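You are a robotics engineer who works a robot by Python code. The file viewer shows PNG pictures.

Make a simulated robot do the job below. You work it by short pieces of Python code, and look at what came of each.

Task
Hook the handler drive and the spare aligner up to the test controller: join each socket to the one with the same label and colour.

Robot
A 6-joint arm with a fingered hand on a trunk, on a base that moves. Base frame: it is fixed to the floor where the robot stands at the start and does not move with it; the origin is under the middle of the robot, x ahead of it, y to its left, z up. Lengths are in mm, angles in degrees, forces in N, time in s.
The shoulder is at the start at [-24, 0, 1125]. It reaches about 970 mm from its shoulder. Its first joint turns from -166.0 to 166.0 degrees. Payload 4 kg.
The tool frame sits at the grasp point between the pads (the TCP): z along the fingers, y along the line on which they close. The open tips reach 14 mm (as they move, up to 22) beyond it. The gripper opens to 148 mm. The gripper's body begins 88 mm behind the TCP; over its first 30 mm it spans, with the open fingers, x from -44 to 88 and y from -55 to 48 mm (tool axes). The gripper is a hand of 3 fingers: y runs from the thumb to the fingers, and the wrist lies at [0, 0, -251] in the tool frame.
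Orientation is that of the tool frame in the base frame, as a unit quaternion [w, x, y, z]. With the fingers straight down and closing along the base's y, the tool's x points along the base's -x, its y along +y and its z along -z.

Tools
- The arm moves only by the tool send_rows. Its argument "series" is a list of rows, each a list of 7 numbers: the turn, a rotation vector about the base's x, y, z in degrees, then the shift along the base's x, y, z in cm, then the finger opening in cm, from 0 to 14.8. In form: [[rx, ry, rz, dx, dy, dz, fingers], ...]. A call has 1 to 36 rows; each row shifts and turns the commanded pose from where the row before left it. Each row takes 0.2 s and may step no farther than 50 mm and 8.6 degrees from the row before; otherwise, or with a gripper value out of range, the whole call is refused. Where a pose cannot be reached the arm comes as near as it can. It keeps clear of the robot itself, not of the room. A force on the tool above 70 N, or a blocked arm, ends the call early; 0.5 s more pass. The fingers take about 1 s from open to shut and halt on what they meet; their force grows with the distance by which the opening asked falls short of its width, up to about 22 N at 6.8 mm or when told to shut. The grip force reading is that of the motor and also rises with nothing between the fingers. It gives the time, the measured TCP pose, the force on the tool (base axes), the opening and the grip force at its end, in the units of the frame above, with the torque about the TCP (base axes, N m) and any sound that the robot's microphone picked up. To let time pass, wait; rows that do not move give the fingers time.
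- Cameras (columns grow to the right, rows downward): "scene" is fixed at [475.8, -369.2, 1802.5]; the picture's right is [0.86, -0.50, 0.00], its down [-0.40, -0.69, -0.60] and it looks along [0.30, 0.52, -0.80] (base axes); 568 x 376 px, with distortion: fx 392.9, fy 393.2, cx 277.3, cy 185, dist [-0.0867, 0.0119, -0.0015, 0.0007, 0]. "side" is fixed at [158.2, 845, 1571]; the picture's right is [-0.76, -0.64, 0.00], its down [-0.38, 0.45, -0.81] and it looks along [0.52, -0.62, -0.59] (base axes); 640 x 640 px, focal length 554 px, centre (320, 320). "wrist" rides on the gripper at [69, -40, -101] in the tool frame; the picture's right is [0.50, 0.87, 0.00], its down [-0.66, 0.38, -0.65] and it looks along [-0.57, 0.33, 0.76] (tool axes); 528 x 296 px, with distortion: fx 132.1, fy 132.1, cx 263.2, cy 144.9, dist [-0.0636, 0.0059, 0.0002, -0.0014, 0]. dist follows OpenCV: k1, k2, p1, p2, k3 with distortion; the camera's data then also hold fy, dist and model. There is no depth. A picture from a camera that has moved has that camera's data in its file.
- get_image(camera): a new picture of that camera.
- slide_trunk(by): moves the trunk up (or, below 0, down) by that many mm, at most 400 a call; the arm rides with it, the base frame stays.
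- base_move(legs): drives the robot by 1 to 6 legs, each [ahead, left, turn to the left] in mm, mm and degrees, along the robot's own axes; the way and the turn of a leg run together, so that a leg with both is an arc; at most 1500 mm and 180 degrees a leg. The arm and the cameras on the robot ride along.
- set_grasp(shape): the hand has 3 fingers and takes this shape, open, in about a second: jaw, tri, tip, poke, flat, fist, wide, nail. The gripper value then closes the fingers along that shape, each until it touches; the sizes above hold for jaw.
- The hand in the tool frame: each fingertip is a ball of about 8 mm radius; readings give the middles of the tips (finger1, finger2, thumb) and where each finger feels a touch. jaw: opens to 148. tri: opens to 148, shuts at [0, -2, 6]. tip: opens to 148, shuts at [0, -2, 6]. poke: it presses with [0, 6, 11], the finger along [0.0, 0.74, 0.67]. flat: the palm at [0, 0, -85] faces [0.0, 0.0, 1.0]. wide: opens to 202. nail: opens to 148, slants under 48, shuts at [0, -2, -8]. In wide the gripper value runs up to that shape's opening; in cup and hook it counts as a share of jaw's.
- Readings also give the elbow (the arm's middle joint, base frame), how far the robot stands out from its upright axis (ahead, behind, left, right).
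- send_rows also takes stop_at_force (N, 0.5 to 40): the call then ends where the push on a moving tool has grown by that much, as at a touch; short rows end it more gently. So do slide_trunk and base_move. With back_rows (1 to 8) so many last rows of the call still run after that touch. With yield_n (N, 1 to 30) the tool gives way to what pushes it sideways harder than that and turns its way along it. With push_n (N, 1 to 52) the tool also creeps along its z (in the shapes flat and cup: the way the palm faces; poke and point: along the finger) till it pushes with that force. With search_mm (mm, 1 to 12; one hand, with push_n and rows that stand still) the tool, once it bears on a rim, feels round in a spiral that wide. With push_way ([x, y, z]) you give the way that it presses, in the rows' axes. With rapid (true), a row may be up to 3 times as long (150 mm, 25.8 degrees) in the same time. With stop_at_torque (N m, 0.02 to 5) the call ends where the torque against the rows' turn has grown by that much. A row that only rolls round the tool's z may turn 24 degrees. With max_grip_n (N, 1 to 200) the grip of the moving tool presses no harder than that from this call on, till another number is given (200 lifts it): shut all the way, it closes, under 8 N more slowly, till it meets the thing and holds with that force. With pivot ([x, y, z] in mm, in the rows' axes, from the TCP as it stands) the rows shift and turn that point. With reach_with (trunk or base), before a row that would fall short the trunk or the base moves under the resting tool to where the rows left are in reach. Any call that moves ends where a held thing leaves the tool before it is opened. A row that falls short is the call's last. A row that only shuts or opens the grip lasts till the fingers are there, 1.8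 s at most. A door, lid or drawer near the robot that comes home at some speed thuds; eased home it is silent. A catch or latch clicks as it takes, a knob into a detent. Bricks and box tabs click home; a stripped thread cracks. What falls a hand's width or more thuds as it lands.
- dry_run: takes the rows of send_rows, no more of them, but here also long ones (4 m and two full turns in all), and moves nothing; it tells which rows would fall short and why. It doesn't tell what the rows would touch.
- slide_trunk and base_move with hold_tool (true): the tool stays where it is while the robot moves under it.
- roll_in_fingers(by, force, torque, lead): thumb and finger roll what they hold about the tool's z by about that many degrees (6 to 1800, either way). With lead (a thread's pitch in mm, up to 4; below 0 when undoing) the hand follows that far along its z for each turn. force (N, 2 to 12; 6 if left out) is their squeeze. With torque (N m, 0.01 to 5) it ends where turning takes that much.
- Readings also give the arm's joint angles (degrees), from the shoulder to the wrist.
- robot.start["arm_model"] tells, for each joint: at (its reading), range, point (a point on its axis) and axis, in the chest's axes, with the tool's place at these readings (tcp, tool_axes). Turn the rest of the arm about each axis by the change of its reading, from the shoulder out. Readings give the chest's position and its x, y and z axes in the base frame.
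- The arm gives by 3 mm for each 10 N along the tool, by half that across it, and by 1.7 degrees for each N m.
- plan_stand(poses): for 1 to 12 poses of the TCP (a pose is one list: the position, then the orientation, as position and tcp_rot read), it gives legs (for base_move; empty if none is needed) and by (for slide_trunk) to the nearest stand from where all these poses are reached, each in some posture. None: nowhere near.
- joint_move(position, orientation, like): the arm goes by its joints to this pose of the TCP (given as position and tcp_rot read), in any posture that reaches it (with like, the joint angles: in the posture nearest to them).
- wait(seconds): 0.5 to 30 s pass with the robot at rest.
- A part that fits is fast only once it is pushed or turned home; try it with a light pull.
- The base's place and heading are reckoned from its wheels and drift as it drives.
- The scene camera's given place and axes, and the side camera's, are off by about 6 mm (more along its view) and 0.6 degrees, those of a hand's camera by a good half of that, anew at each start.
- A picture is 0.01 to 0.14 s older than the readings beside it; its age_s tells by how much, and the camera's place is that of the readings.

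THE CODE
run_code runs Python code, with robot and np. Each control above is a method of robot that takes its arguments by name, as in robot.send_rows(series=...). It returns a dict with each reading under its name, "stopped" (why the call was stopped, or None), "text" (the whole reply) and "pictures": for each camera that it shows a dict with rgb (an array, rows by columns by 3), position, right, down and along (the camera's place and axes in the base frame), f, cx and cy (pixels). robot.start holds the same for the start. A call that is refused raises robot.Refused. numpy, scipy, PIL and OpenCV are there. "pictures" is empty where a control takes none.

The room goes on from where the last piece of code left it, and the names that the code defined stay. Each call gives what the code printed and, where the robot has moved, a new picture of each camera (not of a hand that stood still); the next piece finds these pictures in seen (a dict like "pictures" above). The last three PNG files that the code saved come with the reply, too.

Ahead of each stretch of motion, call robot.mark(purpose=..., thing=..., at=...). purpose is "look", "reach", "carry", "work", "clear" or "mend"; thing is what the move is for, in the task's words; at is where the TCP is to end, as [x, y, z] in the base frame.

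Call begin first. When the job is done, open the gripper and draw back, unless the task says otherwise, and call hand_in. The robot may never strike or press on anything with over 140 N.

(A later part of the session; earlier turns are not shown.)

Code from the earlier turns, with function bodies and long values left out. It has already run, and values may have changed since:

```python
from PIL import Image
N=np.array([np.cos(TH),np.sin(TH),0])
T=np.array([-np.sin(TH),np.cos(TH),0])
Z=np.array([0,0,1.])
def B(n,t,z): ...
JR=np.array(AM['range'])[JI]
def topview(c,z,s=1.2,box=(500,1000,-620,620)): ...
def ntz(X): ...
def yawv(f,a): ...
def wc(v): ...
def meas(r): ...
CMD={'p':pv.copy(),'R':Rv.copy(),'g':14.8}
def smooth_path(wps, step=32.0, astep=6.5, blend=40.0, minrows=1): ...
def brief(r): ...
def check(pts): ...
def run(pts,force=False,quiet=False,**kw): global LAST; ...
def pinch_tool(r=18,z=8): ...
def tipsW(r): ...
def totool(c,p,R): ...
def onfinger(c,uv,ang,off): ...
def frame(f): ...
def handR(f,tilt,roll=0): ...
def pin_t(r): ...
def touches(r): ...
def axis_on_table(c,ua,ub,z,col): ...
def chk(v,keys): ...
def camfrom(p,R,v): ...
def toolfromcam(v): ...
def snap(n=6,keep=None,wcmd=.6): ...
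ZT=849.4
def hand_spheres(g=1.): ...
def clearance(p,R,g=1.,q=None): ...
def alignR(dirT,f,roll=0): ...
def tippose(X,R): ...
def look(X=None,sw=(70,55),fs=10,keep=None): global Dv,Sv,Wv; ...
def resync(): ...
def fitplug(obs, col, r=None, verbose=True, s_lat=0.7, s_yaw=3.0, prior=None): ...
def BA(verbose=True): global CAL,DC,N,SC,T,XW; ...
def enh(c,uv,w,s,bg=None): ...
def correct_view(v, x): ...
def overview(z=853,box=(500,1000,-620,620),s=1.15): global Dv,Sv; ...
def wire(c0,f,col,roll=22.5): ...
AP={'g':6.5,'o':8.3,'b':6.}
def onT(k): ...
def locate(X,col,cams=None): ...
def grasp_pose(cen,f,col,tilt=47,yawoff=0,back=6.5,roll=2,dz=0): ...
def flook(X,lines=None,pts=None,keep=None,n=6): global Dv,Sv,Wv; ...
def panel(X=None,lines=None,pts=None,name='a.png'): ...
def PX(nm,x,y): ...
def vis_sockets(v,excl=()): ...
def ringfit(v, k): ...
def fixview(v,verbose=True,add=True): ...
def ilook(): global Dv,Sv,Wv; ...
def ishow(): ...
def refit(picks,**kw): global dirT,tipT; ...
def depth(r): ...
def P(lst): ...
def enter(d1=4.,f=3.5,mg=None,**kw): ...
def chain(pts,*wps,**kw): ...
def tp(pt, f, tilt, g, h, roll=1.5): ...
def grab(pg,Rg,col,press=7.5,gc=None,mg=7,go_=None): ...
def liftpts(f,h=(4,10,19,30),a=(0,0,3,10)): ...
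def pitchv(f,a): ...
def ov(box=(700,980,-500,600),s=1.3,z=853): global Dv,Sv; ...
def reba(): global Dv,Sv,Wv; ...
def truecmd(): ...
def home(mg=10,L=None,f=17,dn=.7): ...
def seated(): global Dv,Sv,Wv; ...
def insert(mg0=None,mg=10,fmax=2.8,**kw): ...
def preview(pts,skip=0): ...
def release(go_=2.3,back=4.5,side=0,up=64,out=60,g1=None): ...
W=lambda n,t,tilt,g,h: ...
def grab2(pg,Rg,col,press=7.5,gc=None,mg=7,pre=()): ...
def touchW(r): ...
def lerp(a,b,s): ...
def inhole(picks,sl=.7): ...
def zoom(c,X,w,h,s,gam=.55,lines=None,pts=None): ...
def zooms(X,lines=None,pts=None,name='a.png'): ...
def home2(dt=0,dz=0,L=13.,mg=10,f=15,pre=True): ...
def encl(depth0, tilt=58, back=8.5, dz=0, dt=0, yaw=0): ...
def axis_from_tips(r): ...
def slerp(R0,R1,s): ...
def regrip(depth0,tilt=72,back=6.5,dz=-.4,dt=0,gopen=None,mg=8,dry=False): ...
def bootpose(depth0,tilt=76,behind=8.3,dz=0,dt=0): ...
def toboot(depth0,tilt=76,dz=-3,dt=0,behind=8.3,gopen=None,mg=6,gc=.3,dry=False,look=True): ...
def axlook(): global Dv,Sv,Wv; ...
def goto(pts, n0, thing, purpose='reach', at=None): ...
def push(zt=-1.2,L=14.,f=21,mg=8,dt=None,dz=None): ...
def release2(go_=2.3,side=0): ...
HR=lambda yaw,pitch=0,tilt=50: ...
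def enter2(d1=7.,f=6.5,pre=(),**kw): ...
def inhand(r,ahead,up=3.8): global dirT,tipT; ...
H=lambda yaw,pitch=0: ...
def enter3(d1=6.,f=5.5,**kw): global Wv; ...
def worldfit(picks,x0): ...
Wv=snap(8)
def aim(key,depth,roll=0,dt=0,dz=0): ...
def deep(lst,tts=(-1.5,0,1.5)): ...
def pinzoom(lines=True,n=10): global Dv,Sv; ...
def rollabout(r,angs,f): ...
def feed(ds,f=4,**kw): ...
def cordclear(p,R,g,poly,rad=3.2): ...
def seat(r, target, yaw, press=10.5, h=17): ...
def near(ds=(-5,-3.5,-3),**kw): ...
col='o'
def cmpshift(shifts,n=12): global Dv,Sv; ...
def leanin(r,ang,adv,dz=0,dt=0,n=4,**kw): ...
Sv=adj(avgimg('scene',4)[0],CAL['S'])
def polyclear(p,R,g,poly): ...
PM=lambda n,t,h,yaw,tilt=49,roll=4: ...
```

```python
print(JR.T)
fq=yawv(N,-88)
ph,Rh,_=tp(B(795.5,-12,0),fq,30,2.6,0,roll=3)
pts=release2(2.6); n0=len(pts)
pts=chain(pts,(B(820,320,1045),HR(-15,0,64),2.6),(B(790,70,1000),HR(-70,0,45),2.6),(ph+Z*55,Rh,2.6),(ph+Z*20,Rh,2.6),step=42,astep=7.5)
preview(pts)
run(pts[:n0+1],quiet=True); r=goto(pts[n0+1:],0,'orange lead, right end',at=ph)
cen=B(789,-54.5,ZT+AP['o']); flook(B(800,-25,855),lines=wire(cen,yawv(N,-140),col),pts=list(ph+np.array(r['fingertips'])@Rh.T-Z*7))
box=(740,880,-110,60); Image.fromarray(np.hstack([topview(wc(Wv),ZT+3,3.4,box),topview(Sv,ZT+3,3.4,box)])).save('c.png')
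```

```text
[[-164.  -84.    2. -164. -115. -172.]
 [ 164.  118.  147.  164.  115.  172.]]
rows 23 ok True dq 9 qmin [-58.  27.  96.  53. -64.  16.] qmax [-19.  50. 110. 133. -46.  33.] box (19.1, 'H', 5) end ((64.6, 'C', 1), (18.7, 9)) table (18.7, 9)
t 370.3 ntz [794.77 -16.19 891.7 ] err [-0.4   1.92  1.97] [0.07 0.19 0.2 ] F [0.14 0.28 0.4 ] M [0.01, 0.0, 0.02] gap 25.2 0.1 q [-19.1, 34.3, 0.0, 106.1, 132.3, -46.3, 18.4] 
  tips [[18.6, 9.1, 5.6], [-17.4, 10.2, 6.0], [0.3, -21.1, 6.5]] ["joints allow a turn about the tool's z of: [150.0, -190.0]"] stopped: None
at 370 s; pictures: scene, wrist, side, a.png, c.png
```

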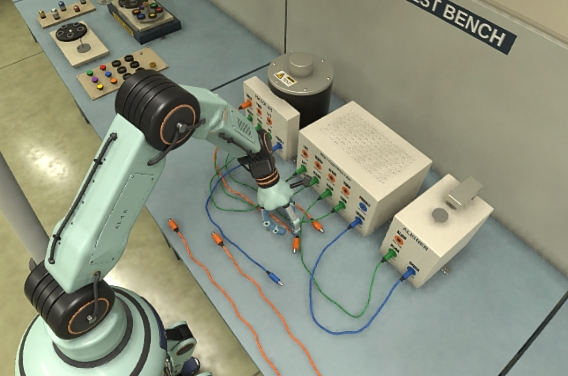

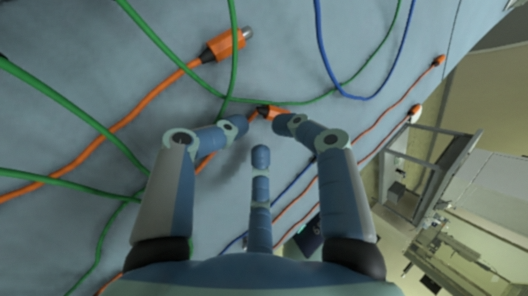

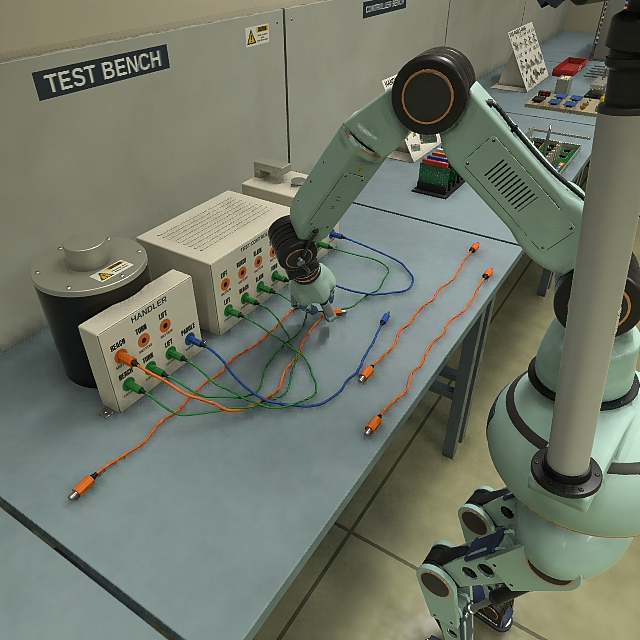

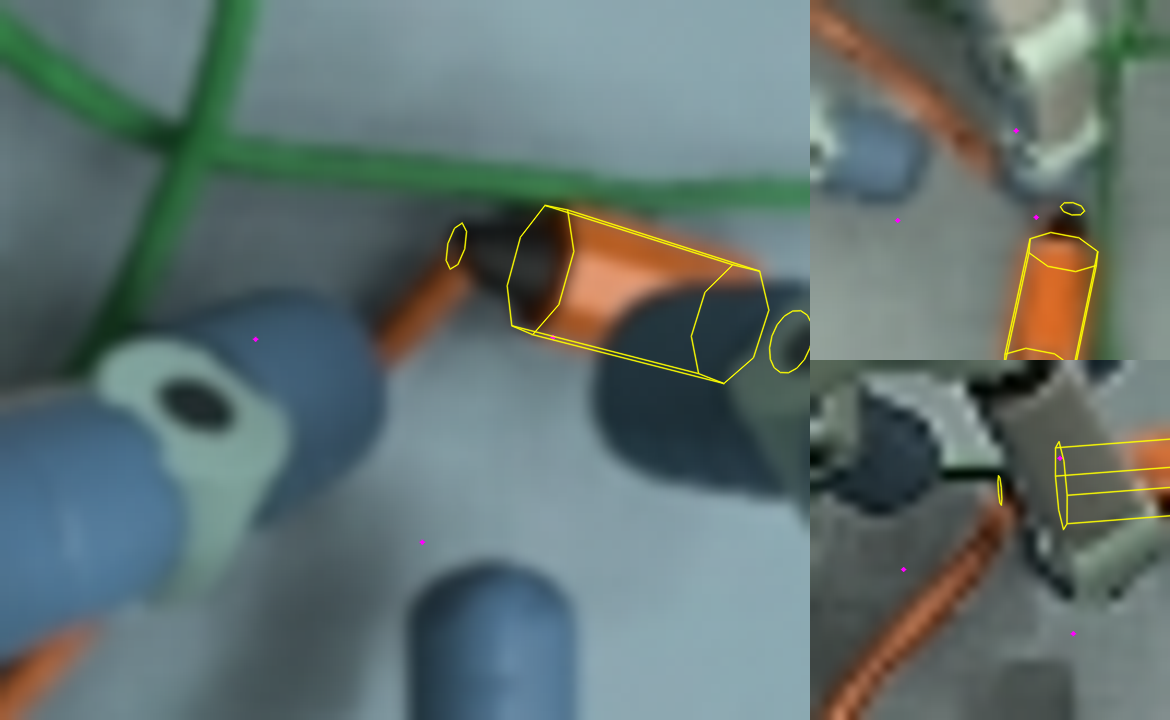

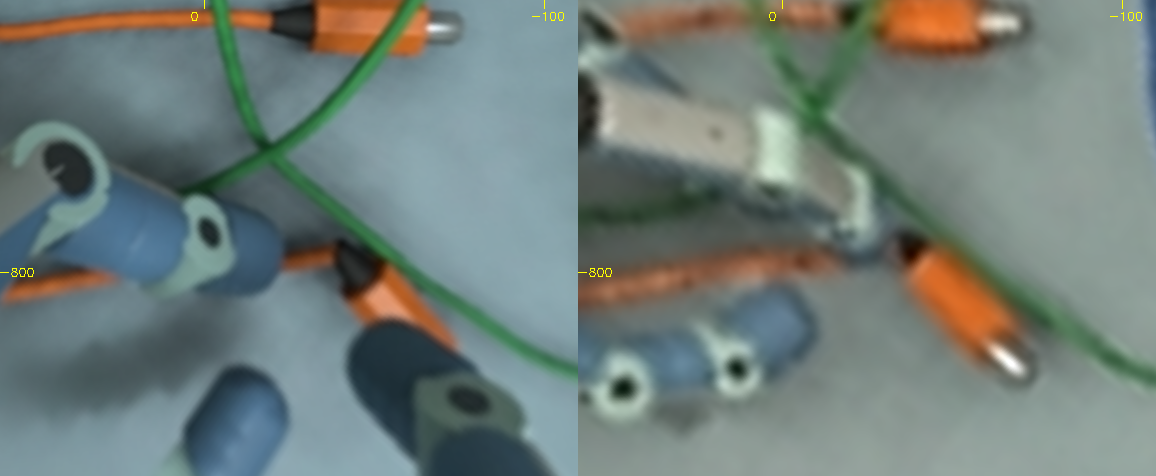

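```python
W_=lambda n,t,h,tl,yw=-88:tp(B(n,t,0),yawv(N,yw),tl,2.6,h,roll=3)
pts=[W_(795,-11,12,33),W_(795,-11,5,35),W_(794,-11,.5,36),W_(788,-11,-.3,37),W_(778,-10,-.3,39),W_(766,-9,-.3,42),W_(755,-8,-.3,44),W_(747,-8,-.3,46),W_(745,-8,1,47),W_(749,-10,10,48),W_(756,-20,20,49)]
robot.mark(purpose='work',thing='orange lead, draw its end clear of the green cord',at=list(map(float,pts[-3][0])))
r=run(pts); flook(B(765,-40,856))
box=(700,840,-110,60); Image.fromarray(np.hstack([topview(wc(Wv),ZT+7,3.4,box),topview(Sv,ZT+7,3.4,box)])).save('c.png')
```

```text
t 372.8 ntz [757.46 -20.62 891.8 ] err [2.   1.76 0.66] [0.06 0.44 0.07] F [ 0.29 -0.85  0.  ] M [0.0, -0.02, 0.06] gap 25.0 0.2 q [-26.7, 39.7, 0.0, 109.1, 119.4, -61.5, 37.3] 
  tips [[18.6, 9.1, 5.6], [-17.4, 10.2, 6.0], [0.3, -21.1, 6.5]] ["joints allow a turn about the tool's z of: [130.0, -210.0]"] stopped: None
at 373 s; pictures: scene, wrist, side, a.png, c.png
```

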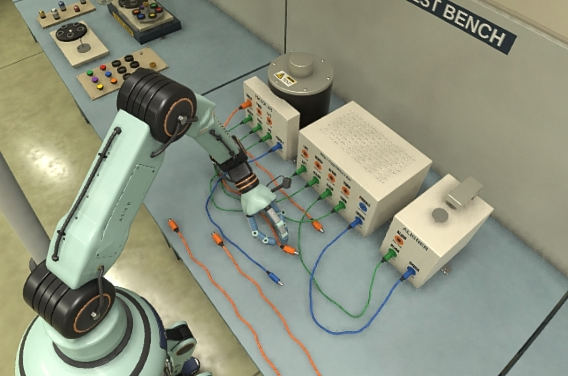

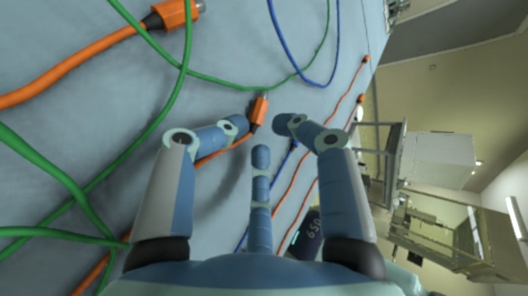

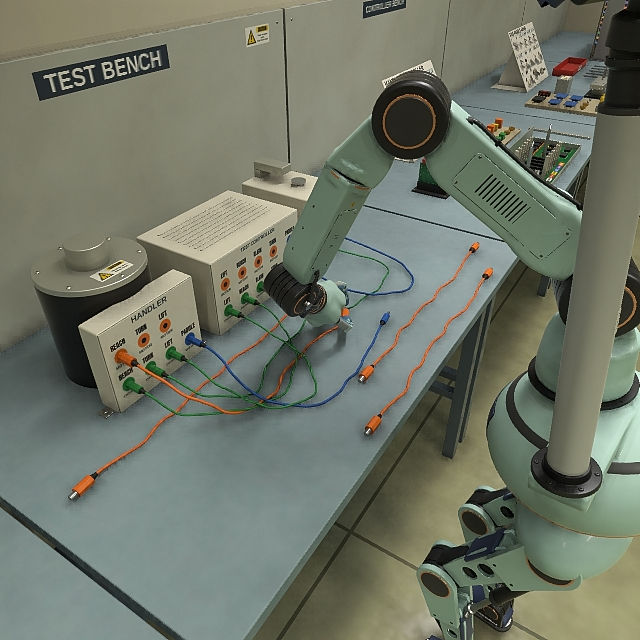

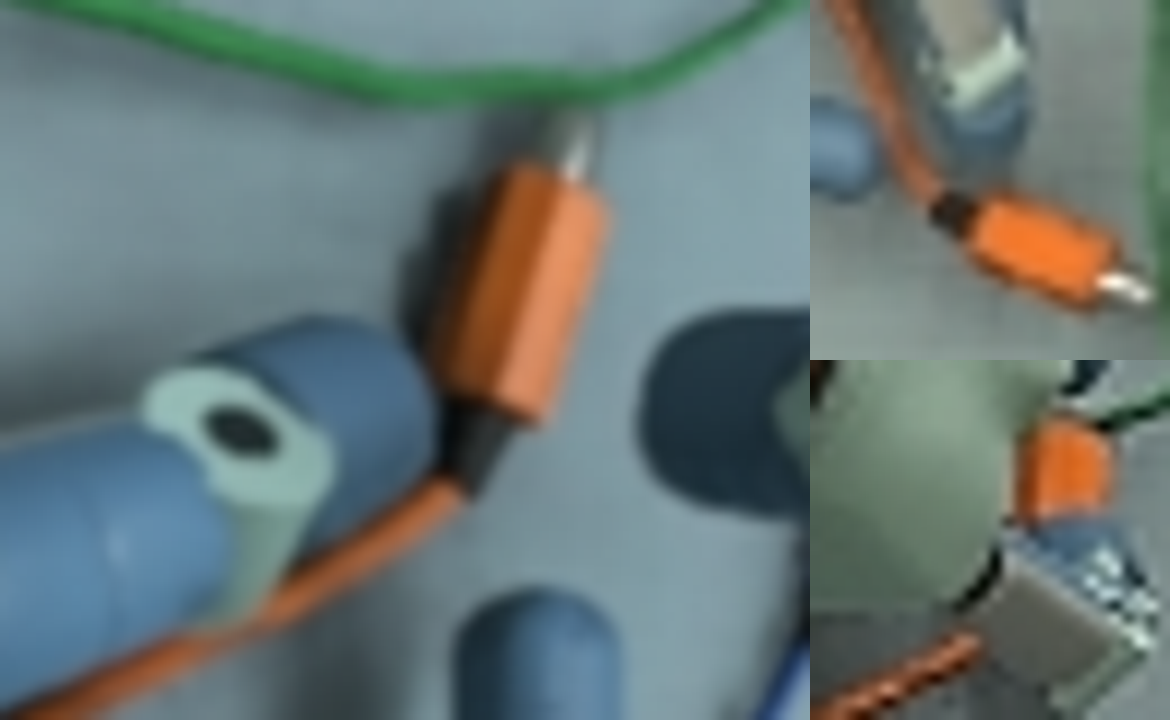

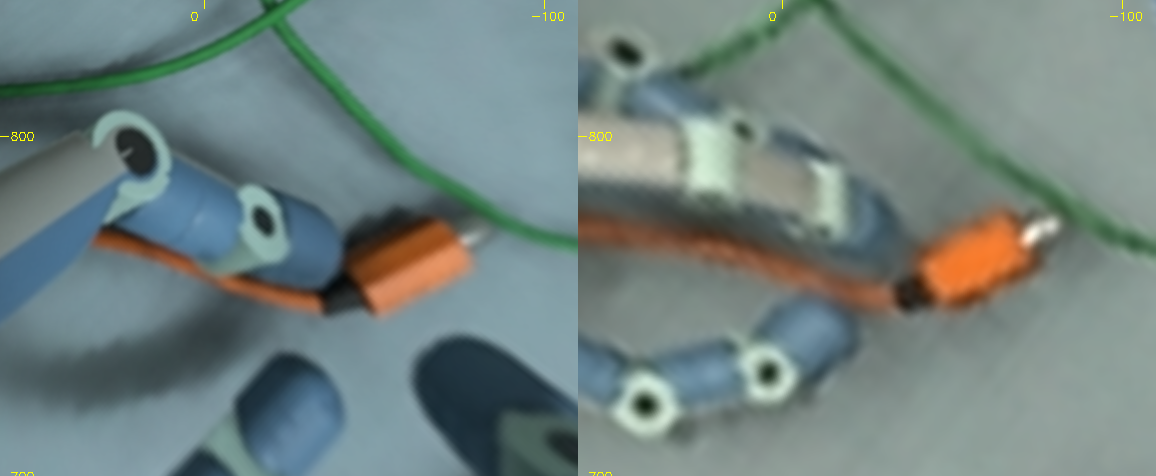

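```python
cen=B(762.3,-58.5,ZT+AP['o']); fp=yawv(N,-62)
pg,Rg=grasp_pose(cen,fp,'o',tilt=47,back=5.5,roll=5)
pts=smooth_path([(pg+Z*19,Rg,2.6)],step=20,astep=6.5); preview(pts)
r=goto(pts,0,'orange lead, right plug',at=pg)
flook(cen,lines=wire(cen,fp,col)); print(ntz(Wv['p']),ntz(CMD['p']))
box=(720,830,-190,-20); Image.fromarray(np.hstack([topview(wc(Wv),ZT+2,3.4,box),topview(Sv,ZT+2,3.4,box)])).save('c.png')
```

```text
rows 6 ok True dq 9 qmin [-26.  32. 111.  82. -60.  39.] qmax [-21.  39. 129. 117. -47.  50.] box (106.8, 'C', 1) end ((134.5, 'C', 1), (17.6, 9)) table (17.6, 9)
t 374.5 ntz [759.58 -52.58 891.8 ] err [0.08 2.51 1.77] [-0.22  0.01 -0.09] F [ 0.23 -0.54 -0.2 ] M [0.01, 0.01, 0.01] gap 25.0 0.1 q [-21.6, 32.4, 0.0, 128.4, 83.0, -47.4, 49.8] 
  tips [[18.6, 9.1, 5.6], [-17.4, 10.2, 6.0], [0.3, -21.1, 6.5]] ["joints allow a turn about the tool's z of: [120.0, -220.0]"] stopped: None
[759.   -54.14 890.17] [759.49 -55.09 890.03]
at 374 s; pictures: scene, wrist, side, a.png, c.png
```

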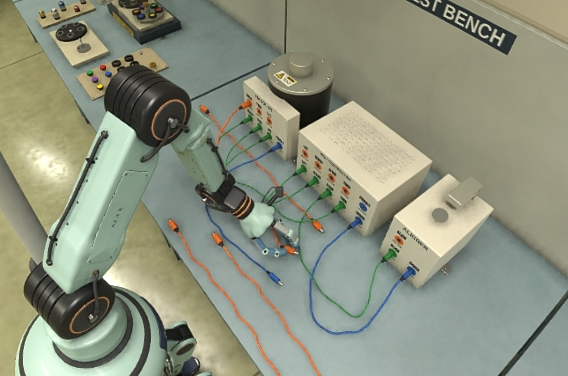

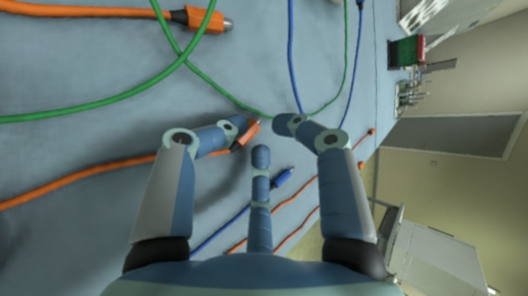

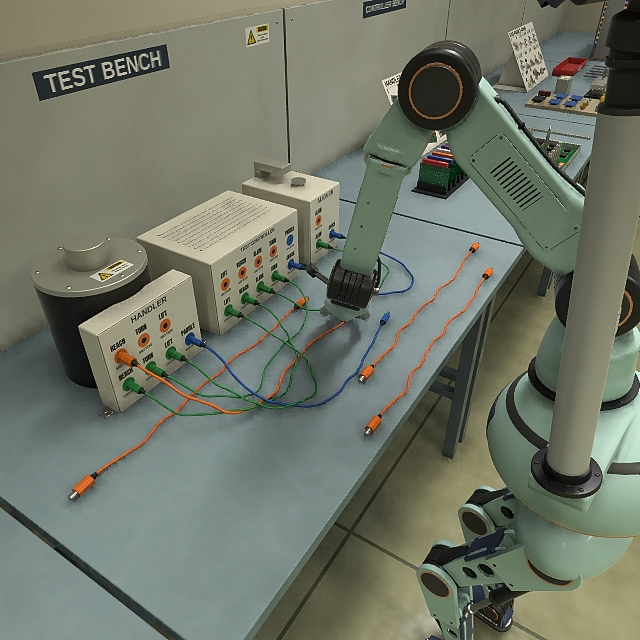

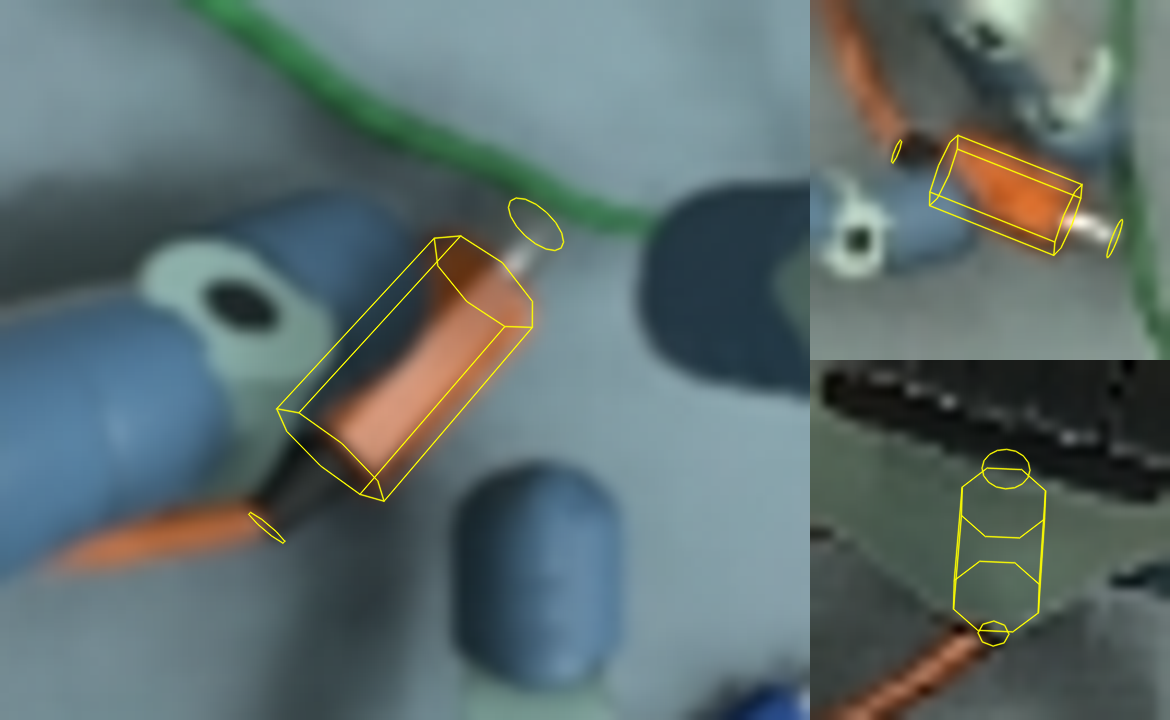

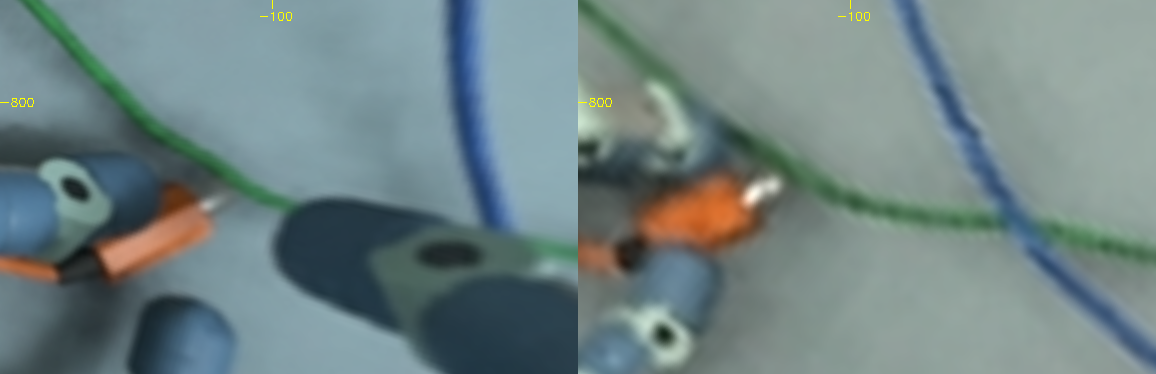

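```python
robot.mark(purpose='reach',thing='orange lead, right plug',at=list(map(float,pg)))
r=grab(pg,Rg,col,press=8.5); print(touchW(r))
def seat2(r,n,t,yaw,tilt=47,roll=5,h=16,press=-3.5,via=(),go=True):
    # from a pinch on the bench: carry the plug low onto a cord that runs along it and press
    g=CMD['g']; ft=np.array(r['fingertips']); mid=(ft[1]+ft[2])/2; zc=(CMD['p']+CMD['R']@mid)[2]
    PM=lambda n,t,h,yaw,tilt=tilt:(B(n,t,zc+h)-handR(yawv(N,yaw),tilt,roll)@mid,handR(yawv(N,yaw),tilt,roll),g)
    pts=liftpts(N,h=(4,10),a=(0,0))
    m0=ntz(CMD['p']+CMD['R']@mid); z=CMD['R'][:,2]; y0=np.degrees(np.arctan2(z@T,z@N))+roll*0
    via=via or [(m0[0]*.7+n*.3,m0[1]*.7+t*.3,h+2,y0*.7+yaw*.3)]
    pts=chain(pts,*[PM(*v) for v in via],PM(n,t,h,yaw),step=22,astep=6.5,blend=20)
    pts+=[PM(n,t,z,yaw) for z in (11,7,3.5,.5,(press+.5)/2,press,press)]
    preview(pts)
    if not go: return pts
    r=run(pts); ft=np.array(r['fingertips']); print('tips',ntz(tipsW(r)).ravel(),'pinch dist',np.linalg.norm(ft[1]-ft[2]).round(1)); print(touchW(r)); return r
assert r['finger_gap']>16
r=seat2(r,768.3,-109,-100)
X=B(767.4,-114,861); flook(X,lines=wire(X,yawv(N,-100),col))
```

```text
t 376.6 ntz [757.9  -50.74 867.6 ] err [-1.59  4.35  5.07] [-0.39 -0.21 -0.09] F [ 1.07 -1.05 12.4 ] M [-0.16, -0.09, -0.04] gap 18.5 7.3 q [-21.6, 36.3, 0.0, 127.5, 80.0, -48.0, 53.8] 
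  tips [[11.7, 7.2, 4.0], [-12.5, 10.3, 5.4], [0.1, -15.4, 5.3]] ['touch: [[7.2, 8.4, 13.3], [-10.1, 4.9, 5.3], [-3.0, -10.8, 5.3]]', "joints allow a turn about the tool's z of: [110.0, -220.0]"] stopped: None
tips [762.74 -62.03 874.95 745.22 -57.63 858.49 769.8  -43.02 859.59] pinch dist 28.6
[[762.7, -67.3, 866.0], [750.2, -54.4, 858.6], [764.8, -45.4, 858.8]]
rows 17 ok True dq 7 qmin [-21.  35. 104.  79. -59.  37.] qmax [-15.  44. 128. 121. -47.  54.] box (86.4, 'C', 1) end ((86.4, 'C', 1), (-10.5, 9)) table (-10.5, 9)
t 380.1 ntz [ 768.19 -107.08  867.  ] err [-0.15  2.55  7.97] [-0.36 -0.12 -0.07] F [ 0.54 -3.5  20.6 ] M [-0.22, -0.14, -0.04] gap 17.9 7.3 q [-15.0, 43.5, 0.0, 104.2, 119.7, -58.7, 38.7] 
  tips [[13.8, 9.7, 6.0], [-10.6, 11.7, 5.0], [0.2, -14.4, 5.2]] ['touch: [[10.8, 8.2, 14.0], [-8.5, 7.1, 4.8], [-4.5, -12.3, 10.3]]', "joints allow a turn about the tool's z of: [130.0, -210.0]"] stopped: None
tips [ 763.23 -122.25  875.13  753.32 -105.89  859.81  781.45 -108.48  859.47] pinch dist 28.2
[[763.1, -125.9, 867.3], [758.4, -106.3, 860.0], [777.6, -109.5, 853.4]]
at 380 s; pictures: scene, wrist, side, a.png
```

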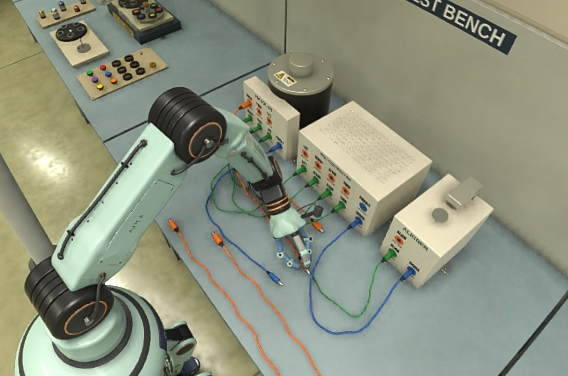

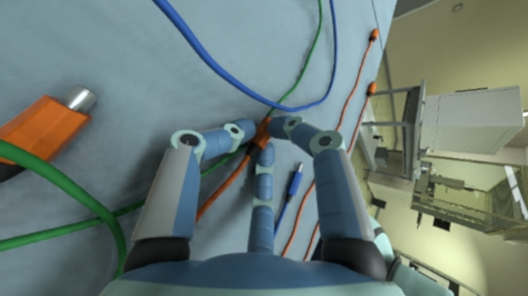

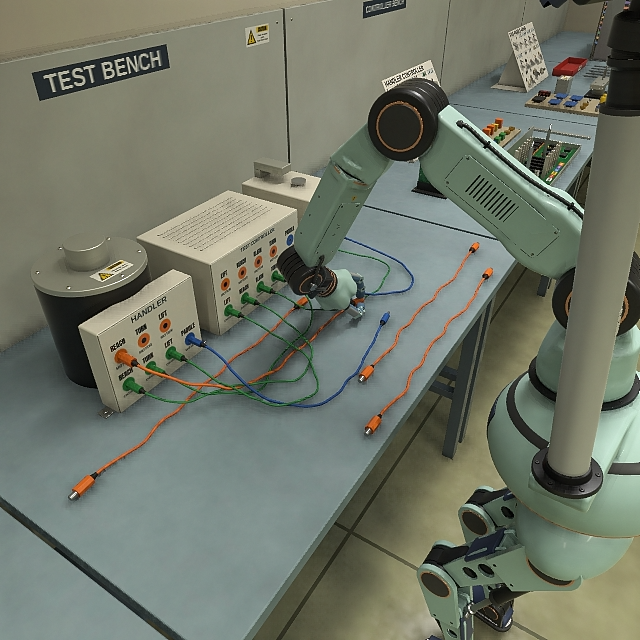

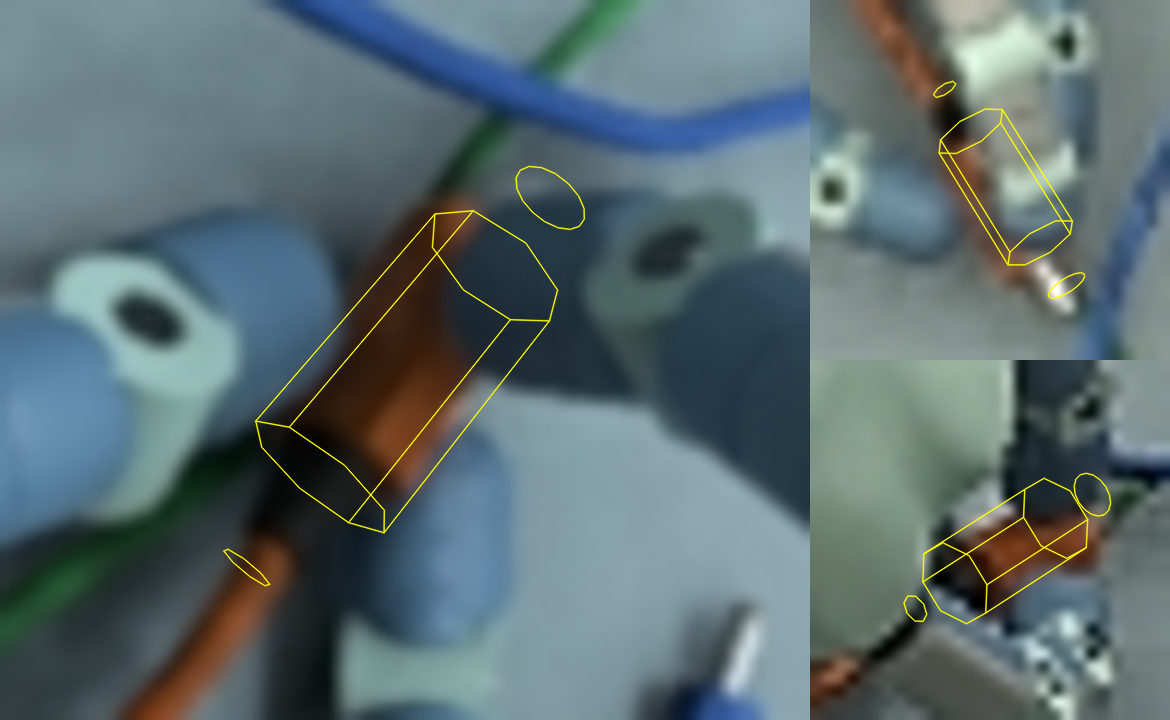

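```python
key='C_REACH_o'; g=CMD['g']; Rg=CMD['R'].copy(); fp=yawv(N,-97)
inhand(r,35,up=1)
dirT=Rg.T@pitchv(fp,-4); ft=np.array(r['fingertips']); tipT=(ft[1]+ft[2])/2+dirT*35-Rg.T@Z*1
Rt=alignR(dirT,N); pt=tippose(XW[key]-N*13,Rt)
pts=liftpts(fp,h=(6,14,25),a=(0,0,-2))
pts=chain(pts,(B(775,-75,935),alignR(dirT,pitchv(yawv(N,-82),12),3),g),(B(810,-15,985),alignR(dirT,pitchv(yawv(N,-50),14)),g),(B(862,42,988),alignR(dirT,pitchv(yawv(N,-14),8)),g),(pt-N*12+Z*2,Rt,g),(pt,Rt,g),step=30,astep=6.2)
preview(pts)
r=goto(pts,0,'orange lead to controller REACH','carry'); ilook()
```

```text
rows 25 ok True dq 7 qmin [-30.  23. 104.  22. -71.  36.] qmax [-15.  44. 130. 121. -27.  46.] box (24.1, 'C', 5) end ((24.1, 'C', 5), (101.8, 9)) table (-4.5, 9)
t 385.6 ntz [904.31  59.88 970.9 ] err [0.72 3.42 0.62] [-0.17  0.08 -0.02] F [-0.89  0.12 -0.7 ] M [0.01, 0.03, 0.03] gap 16.3 4.3 q [-15.7, 24.8, 0.0, 121.7, 22.7, -26.4, 44.7] 
  tips [[11.5, 5.3, 5.0], [-12.3, 8.7, 4.7], [0.6, -15.3, 4.9]] ['touch: [[4.7, 2.7, 8.9], [-8.9, 4.4, 4.8], [-2.0, -10.9, 4.8]]', "joints allow a turn about the tool's z of: [130.0, -210.0]"] stopped: None
C_LIFT_o [-0.85  0.46] 13.4 48; C_REACH_o [-0.88  0.52] 13.6 36; 
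 true-cmd [0.05 1.66 0.21] rot [ 0.02 -0.03 -0.01] rms 0.14
tip-socket [-12.96   1.7    0.15] dir [ 1.  0. -0.]
at 386 s; pictures: scene, wrist, side, a.png, b.png
```

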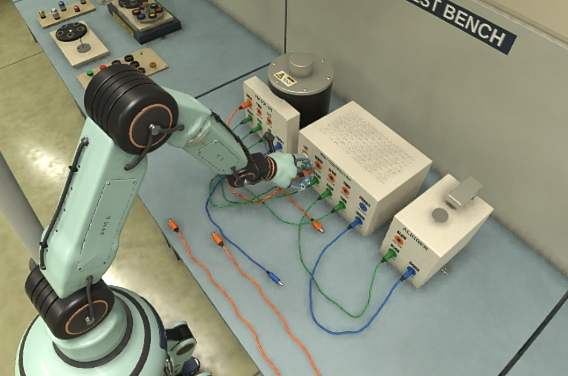

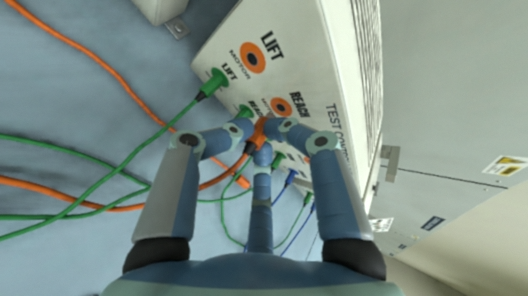

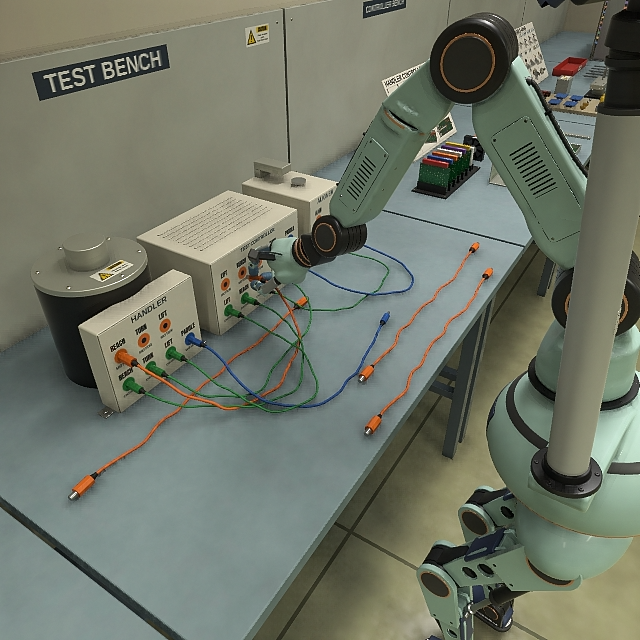

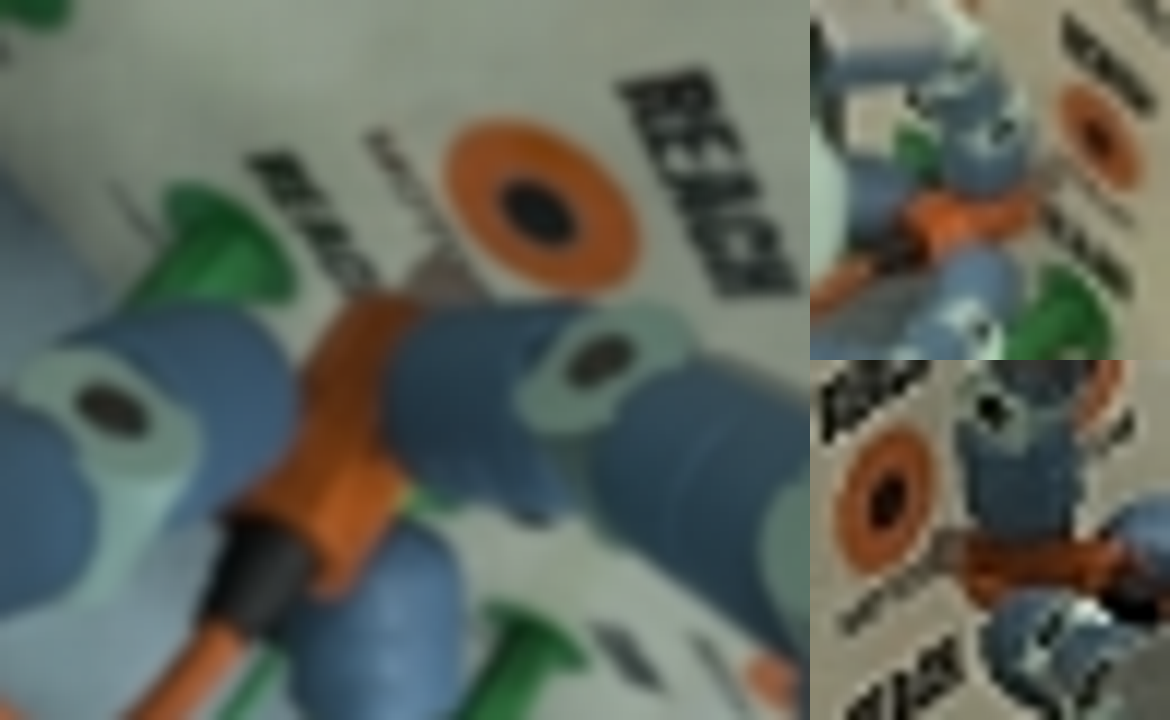

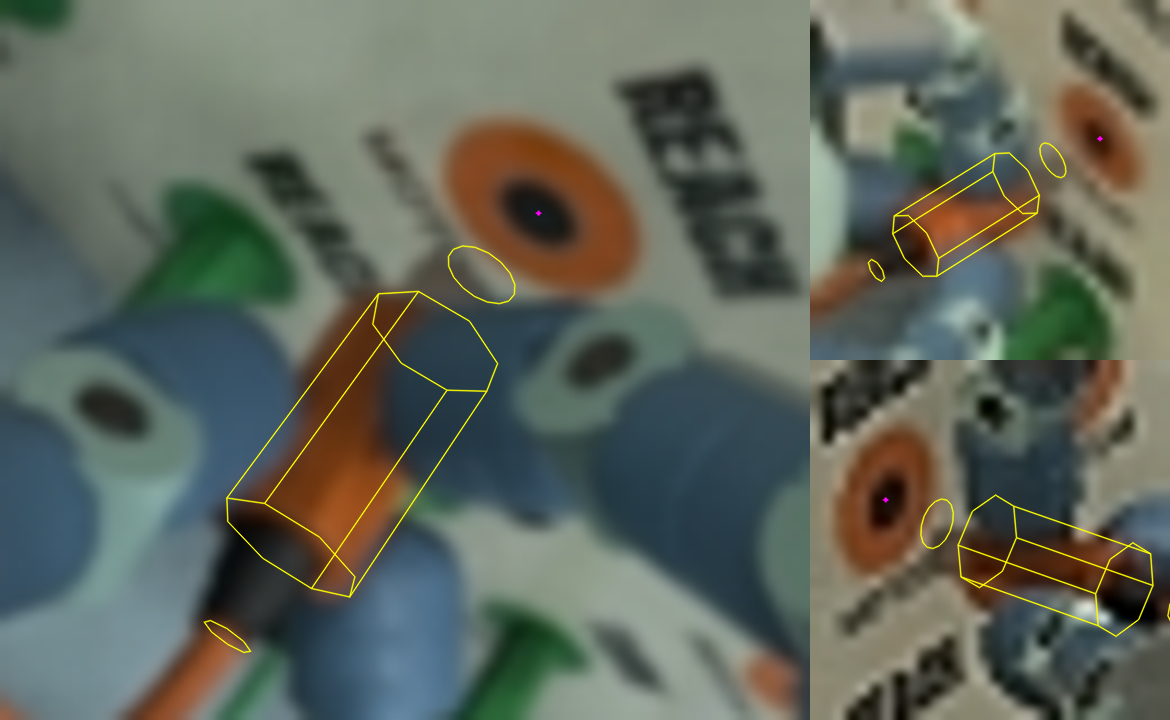

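```python
refit(P([('W',52.7,224,630,.3),('W',41.2,277,541,.4),('W',0,450,278,.3),('S',52.7,876,265,.6),('S',41.2,914,244,.6),('S',0,1058,178,.9),('S',11.2,1025,200,.8),('D',0,938,545,.8),('D',41.2,1122,590,1.)]))
ishow()
```

```text
tip [10.4   5.95 35.99] tilt 57.2 yaw -1.2 pinch behind tip 36.3 lat -0.7 up 1.2 res [-0.3 -0.3  0.8  0.  -0.1  0.1 -0.4 -0.  -0.2  0.1 -0.7 -0.4 -1.2 -0.7  0.2  0.3 -0.1  0.4 -0.9  0.1 -0.1] 
 world tip [939.16  56.58 957.25] dir [ 0.99 -0.02 -0.11]
tip-socket [-13.17   1.68  -4.81]
tip-socket [-13.17   1.68  -4.81] dir [ 0.99 -0.02 -0.11]
at 386 s; pictures: a.png, b.png
```

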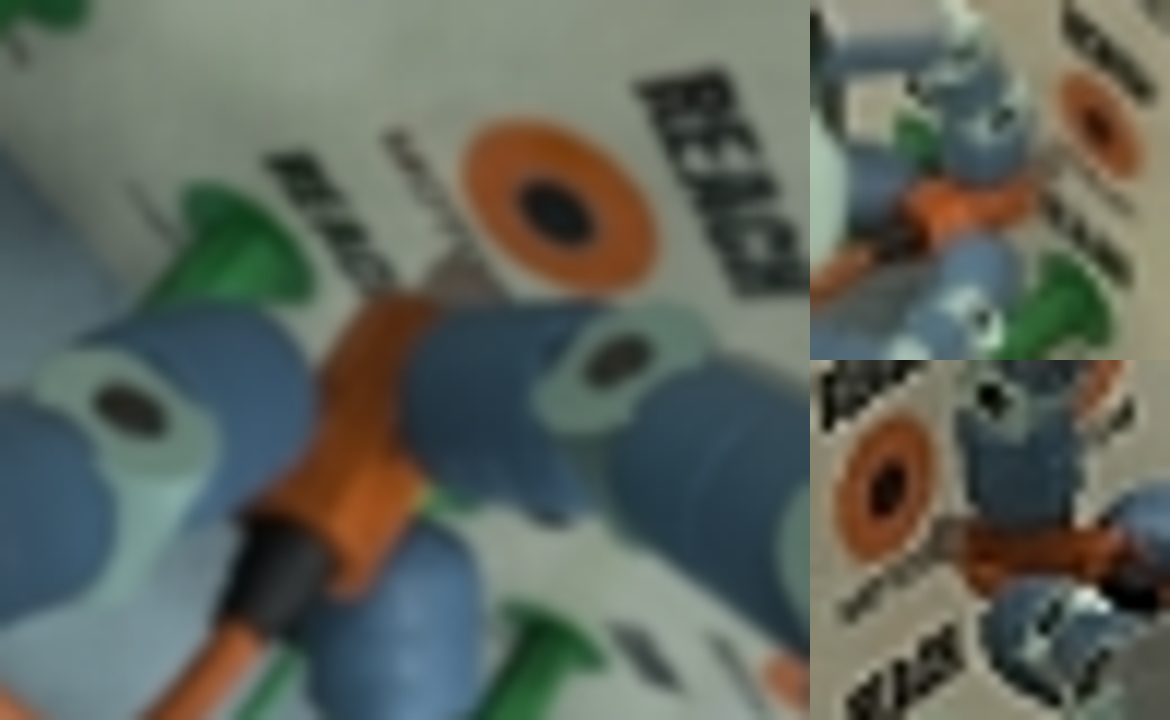

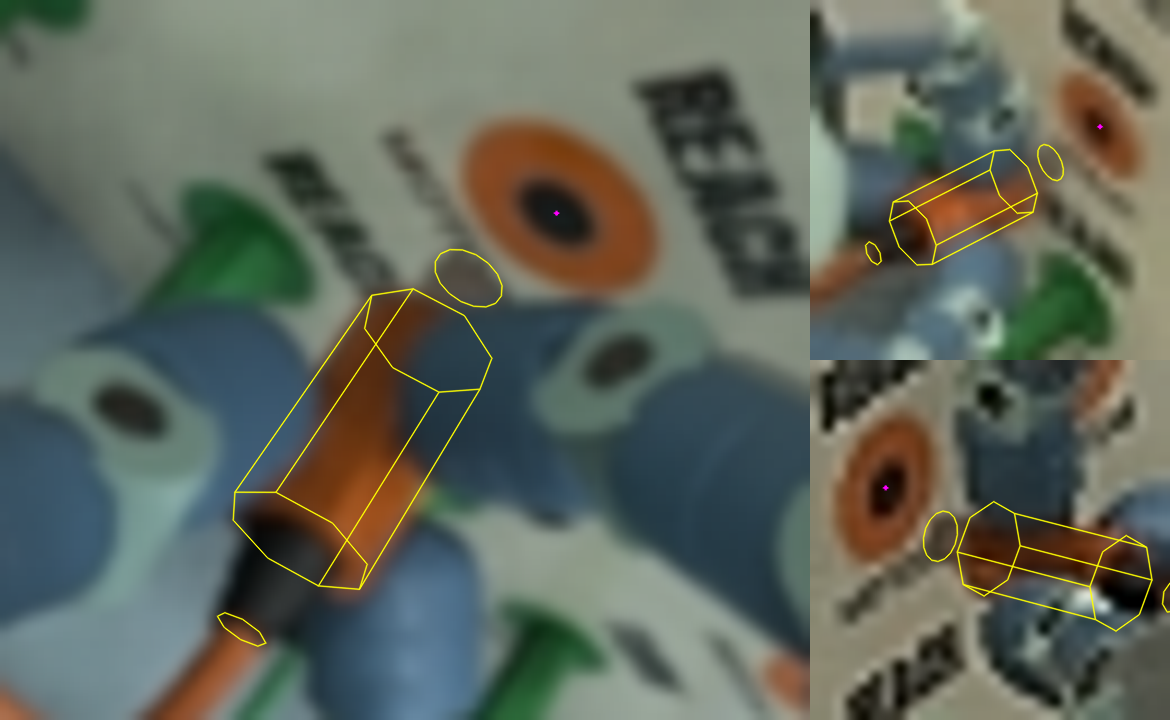

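```python
r=near((-7,-3.4),dz=-.5)
```

```text
t 386.5 ntz [910.41  56.45 971.7 ] err [-1.77  0.8   0.74] [-0.05  0.1  -0.14] F [-0.36  0.35  0.3 ] M [0.03, -0.04, 0.02] gap 16.3 5.2 q [-14.9, 27.0, 0.0, 123.3, 14.8, -35.6, 51.0] 
  tips [[11.5, 5.3, 5.0], [-12.3, 8.7, 4.7], [0.6, -15.3, 4.9]] ['touch: [[5.8, 3.0, 8.7], [-8.9, 4.3, 5.2], [-1.8, -11.2, 4.9]]', "joints allow a turn about the tool's z of: [120.0, -220.0]"] stopped: None
C_LIFT_o [0.01 1.29] 13.3 48; C_REACH_o [0.57 1.41] 13.5 28; 
 true-cmd [-0.55  0.13 -0.29] rot [-0.02 -0.02 -0.01] rms 0.21
tip-socket [-3.96  0.09 -0.84] dir [ 1. -0. -0.]
at 387 s; pictures: scene, wrist, side, b.png, a.png
```

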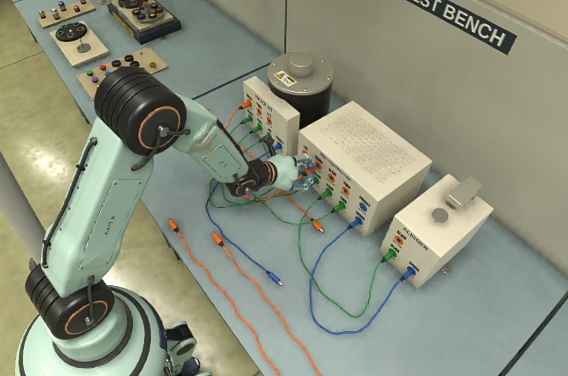

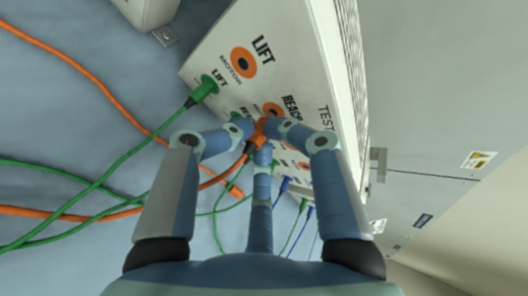

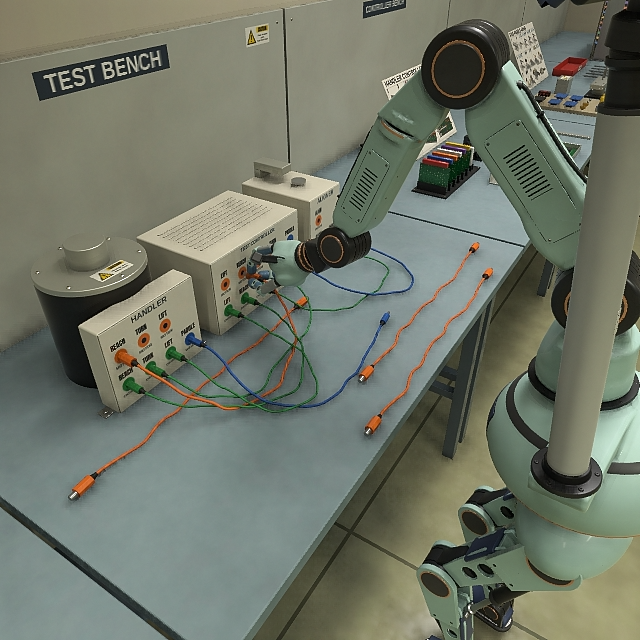

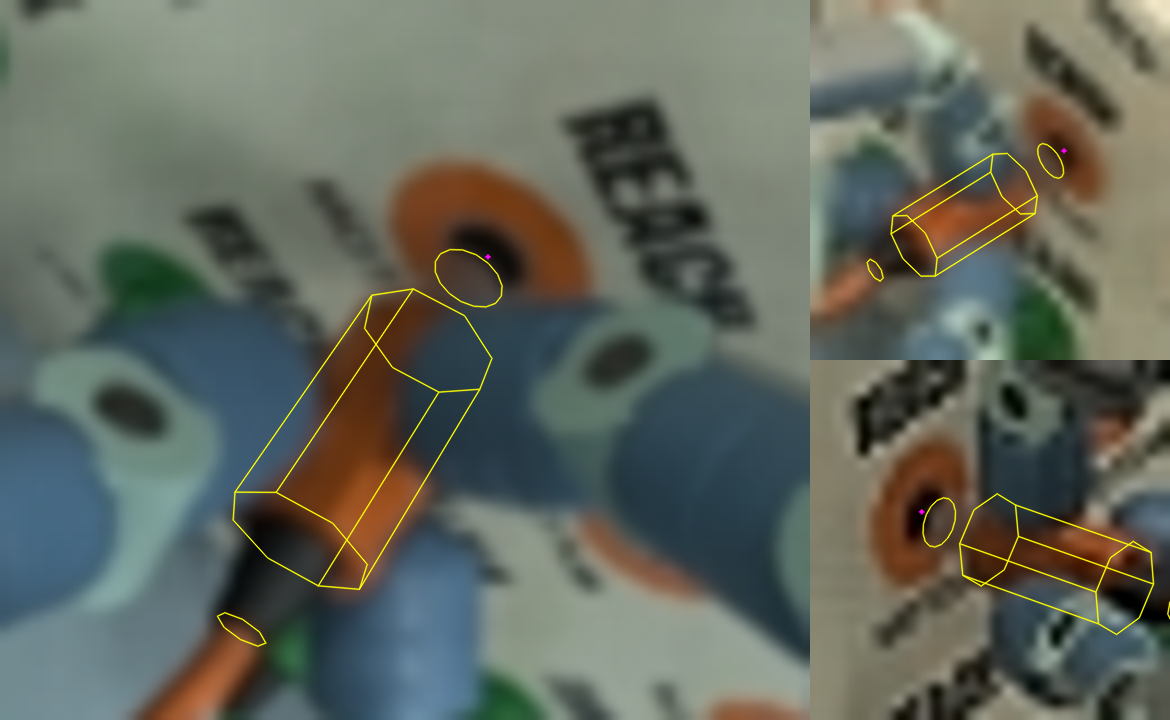

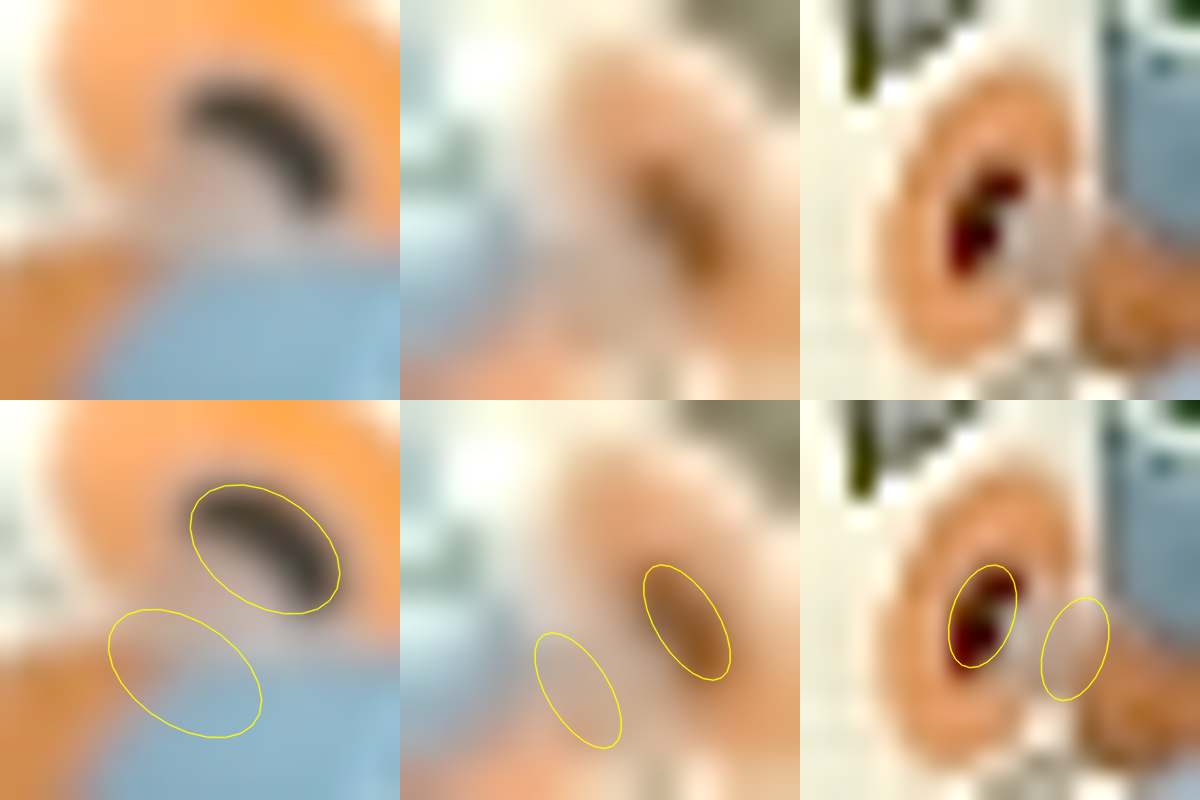

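```python
r=feed((-2.4,-.8,.8,2.4,4,5.4,6.8,6.8),f=6,dz=0,dt=0)
```

```text
t 388.4 ntz [922.53  57.26 972.1 ] err [0.14 1.62 0.64] [-0.05  0.1  -0.14] F [-2.65  0.55 -0.4 ] M [0.03, 0.03, -0.01] gap 17.3 7.2 q [-14.7, 27.7, 0.0, 121.3, 15.0, -34.3, 50.6] 
  tips [[9.8, 4.9, 4.1], [-12.3, 8.7, 4.7], [0.6, -15.3, 4.9]] ['touch: [[5.8, 3.4, 6.7], [-9.8, 4.1, 5.3], [-1.8, -11.5, 5.1]]', "joints allow a turn about the tool's z of: [120.0, -220.0]"] stopped: None

 true-cmd [-0.46  0.14 -0.08] rot [ 0.02 -0.01 -0.  ] rms 0.09
hand says [ 6.32  0.12 -0.13]
at 388 s; pictures: scene, wrist, side, a.png
```

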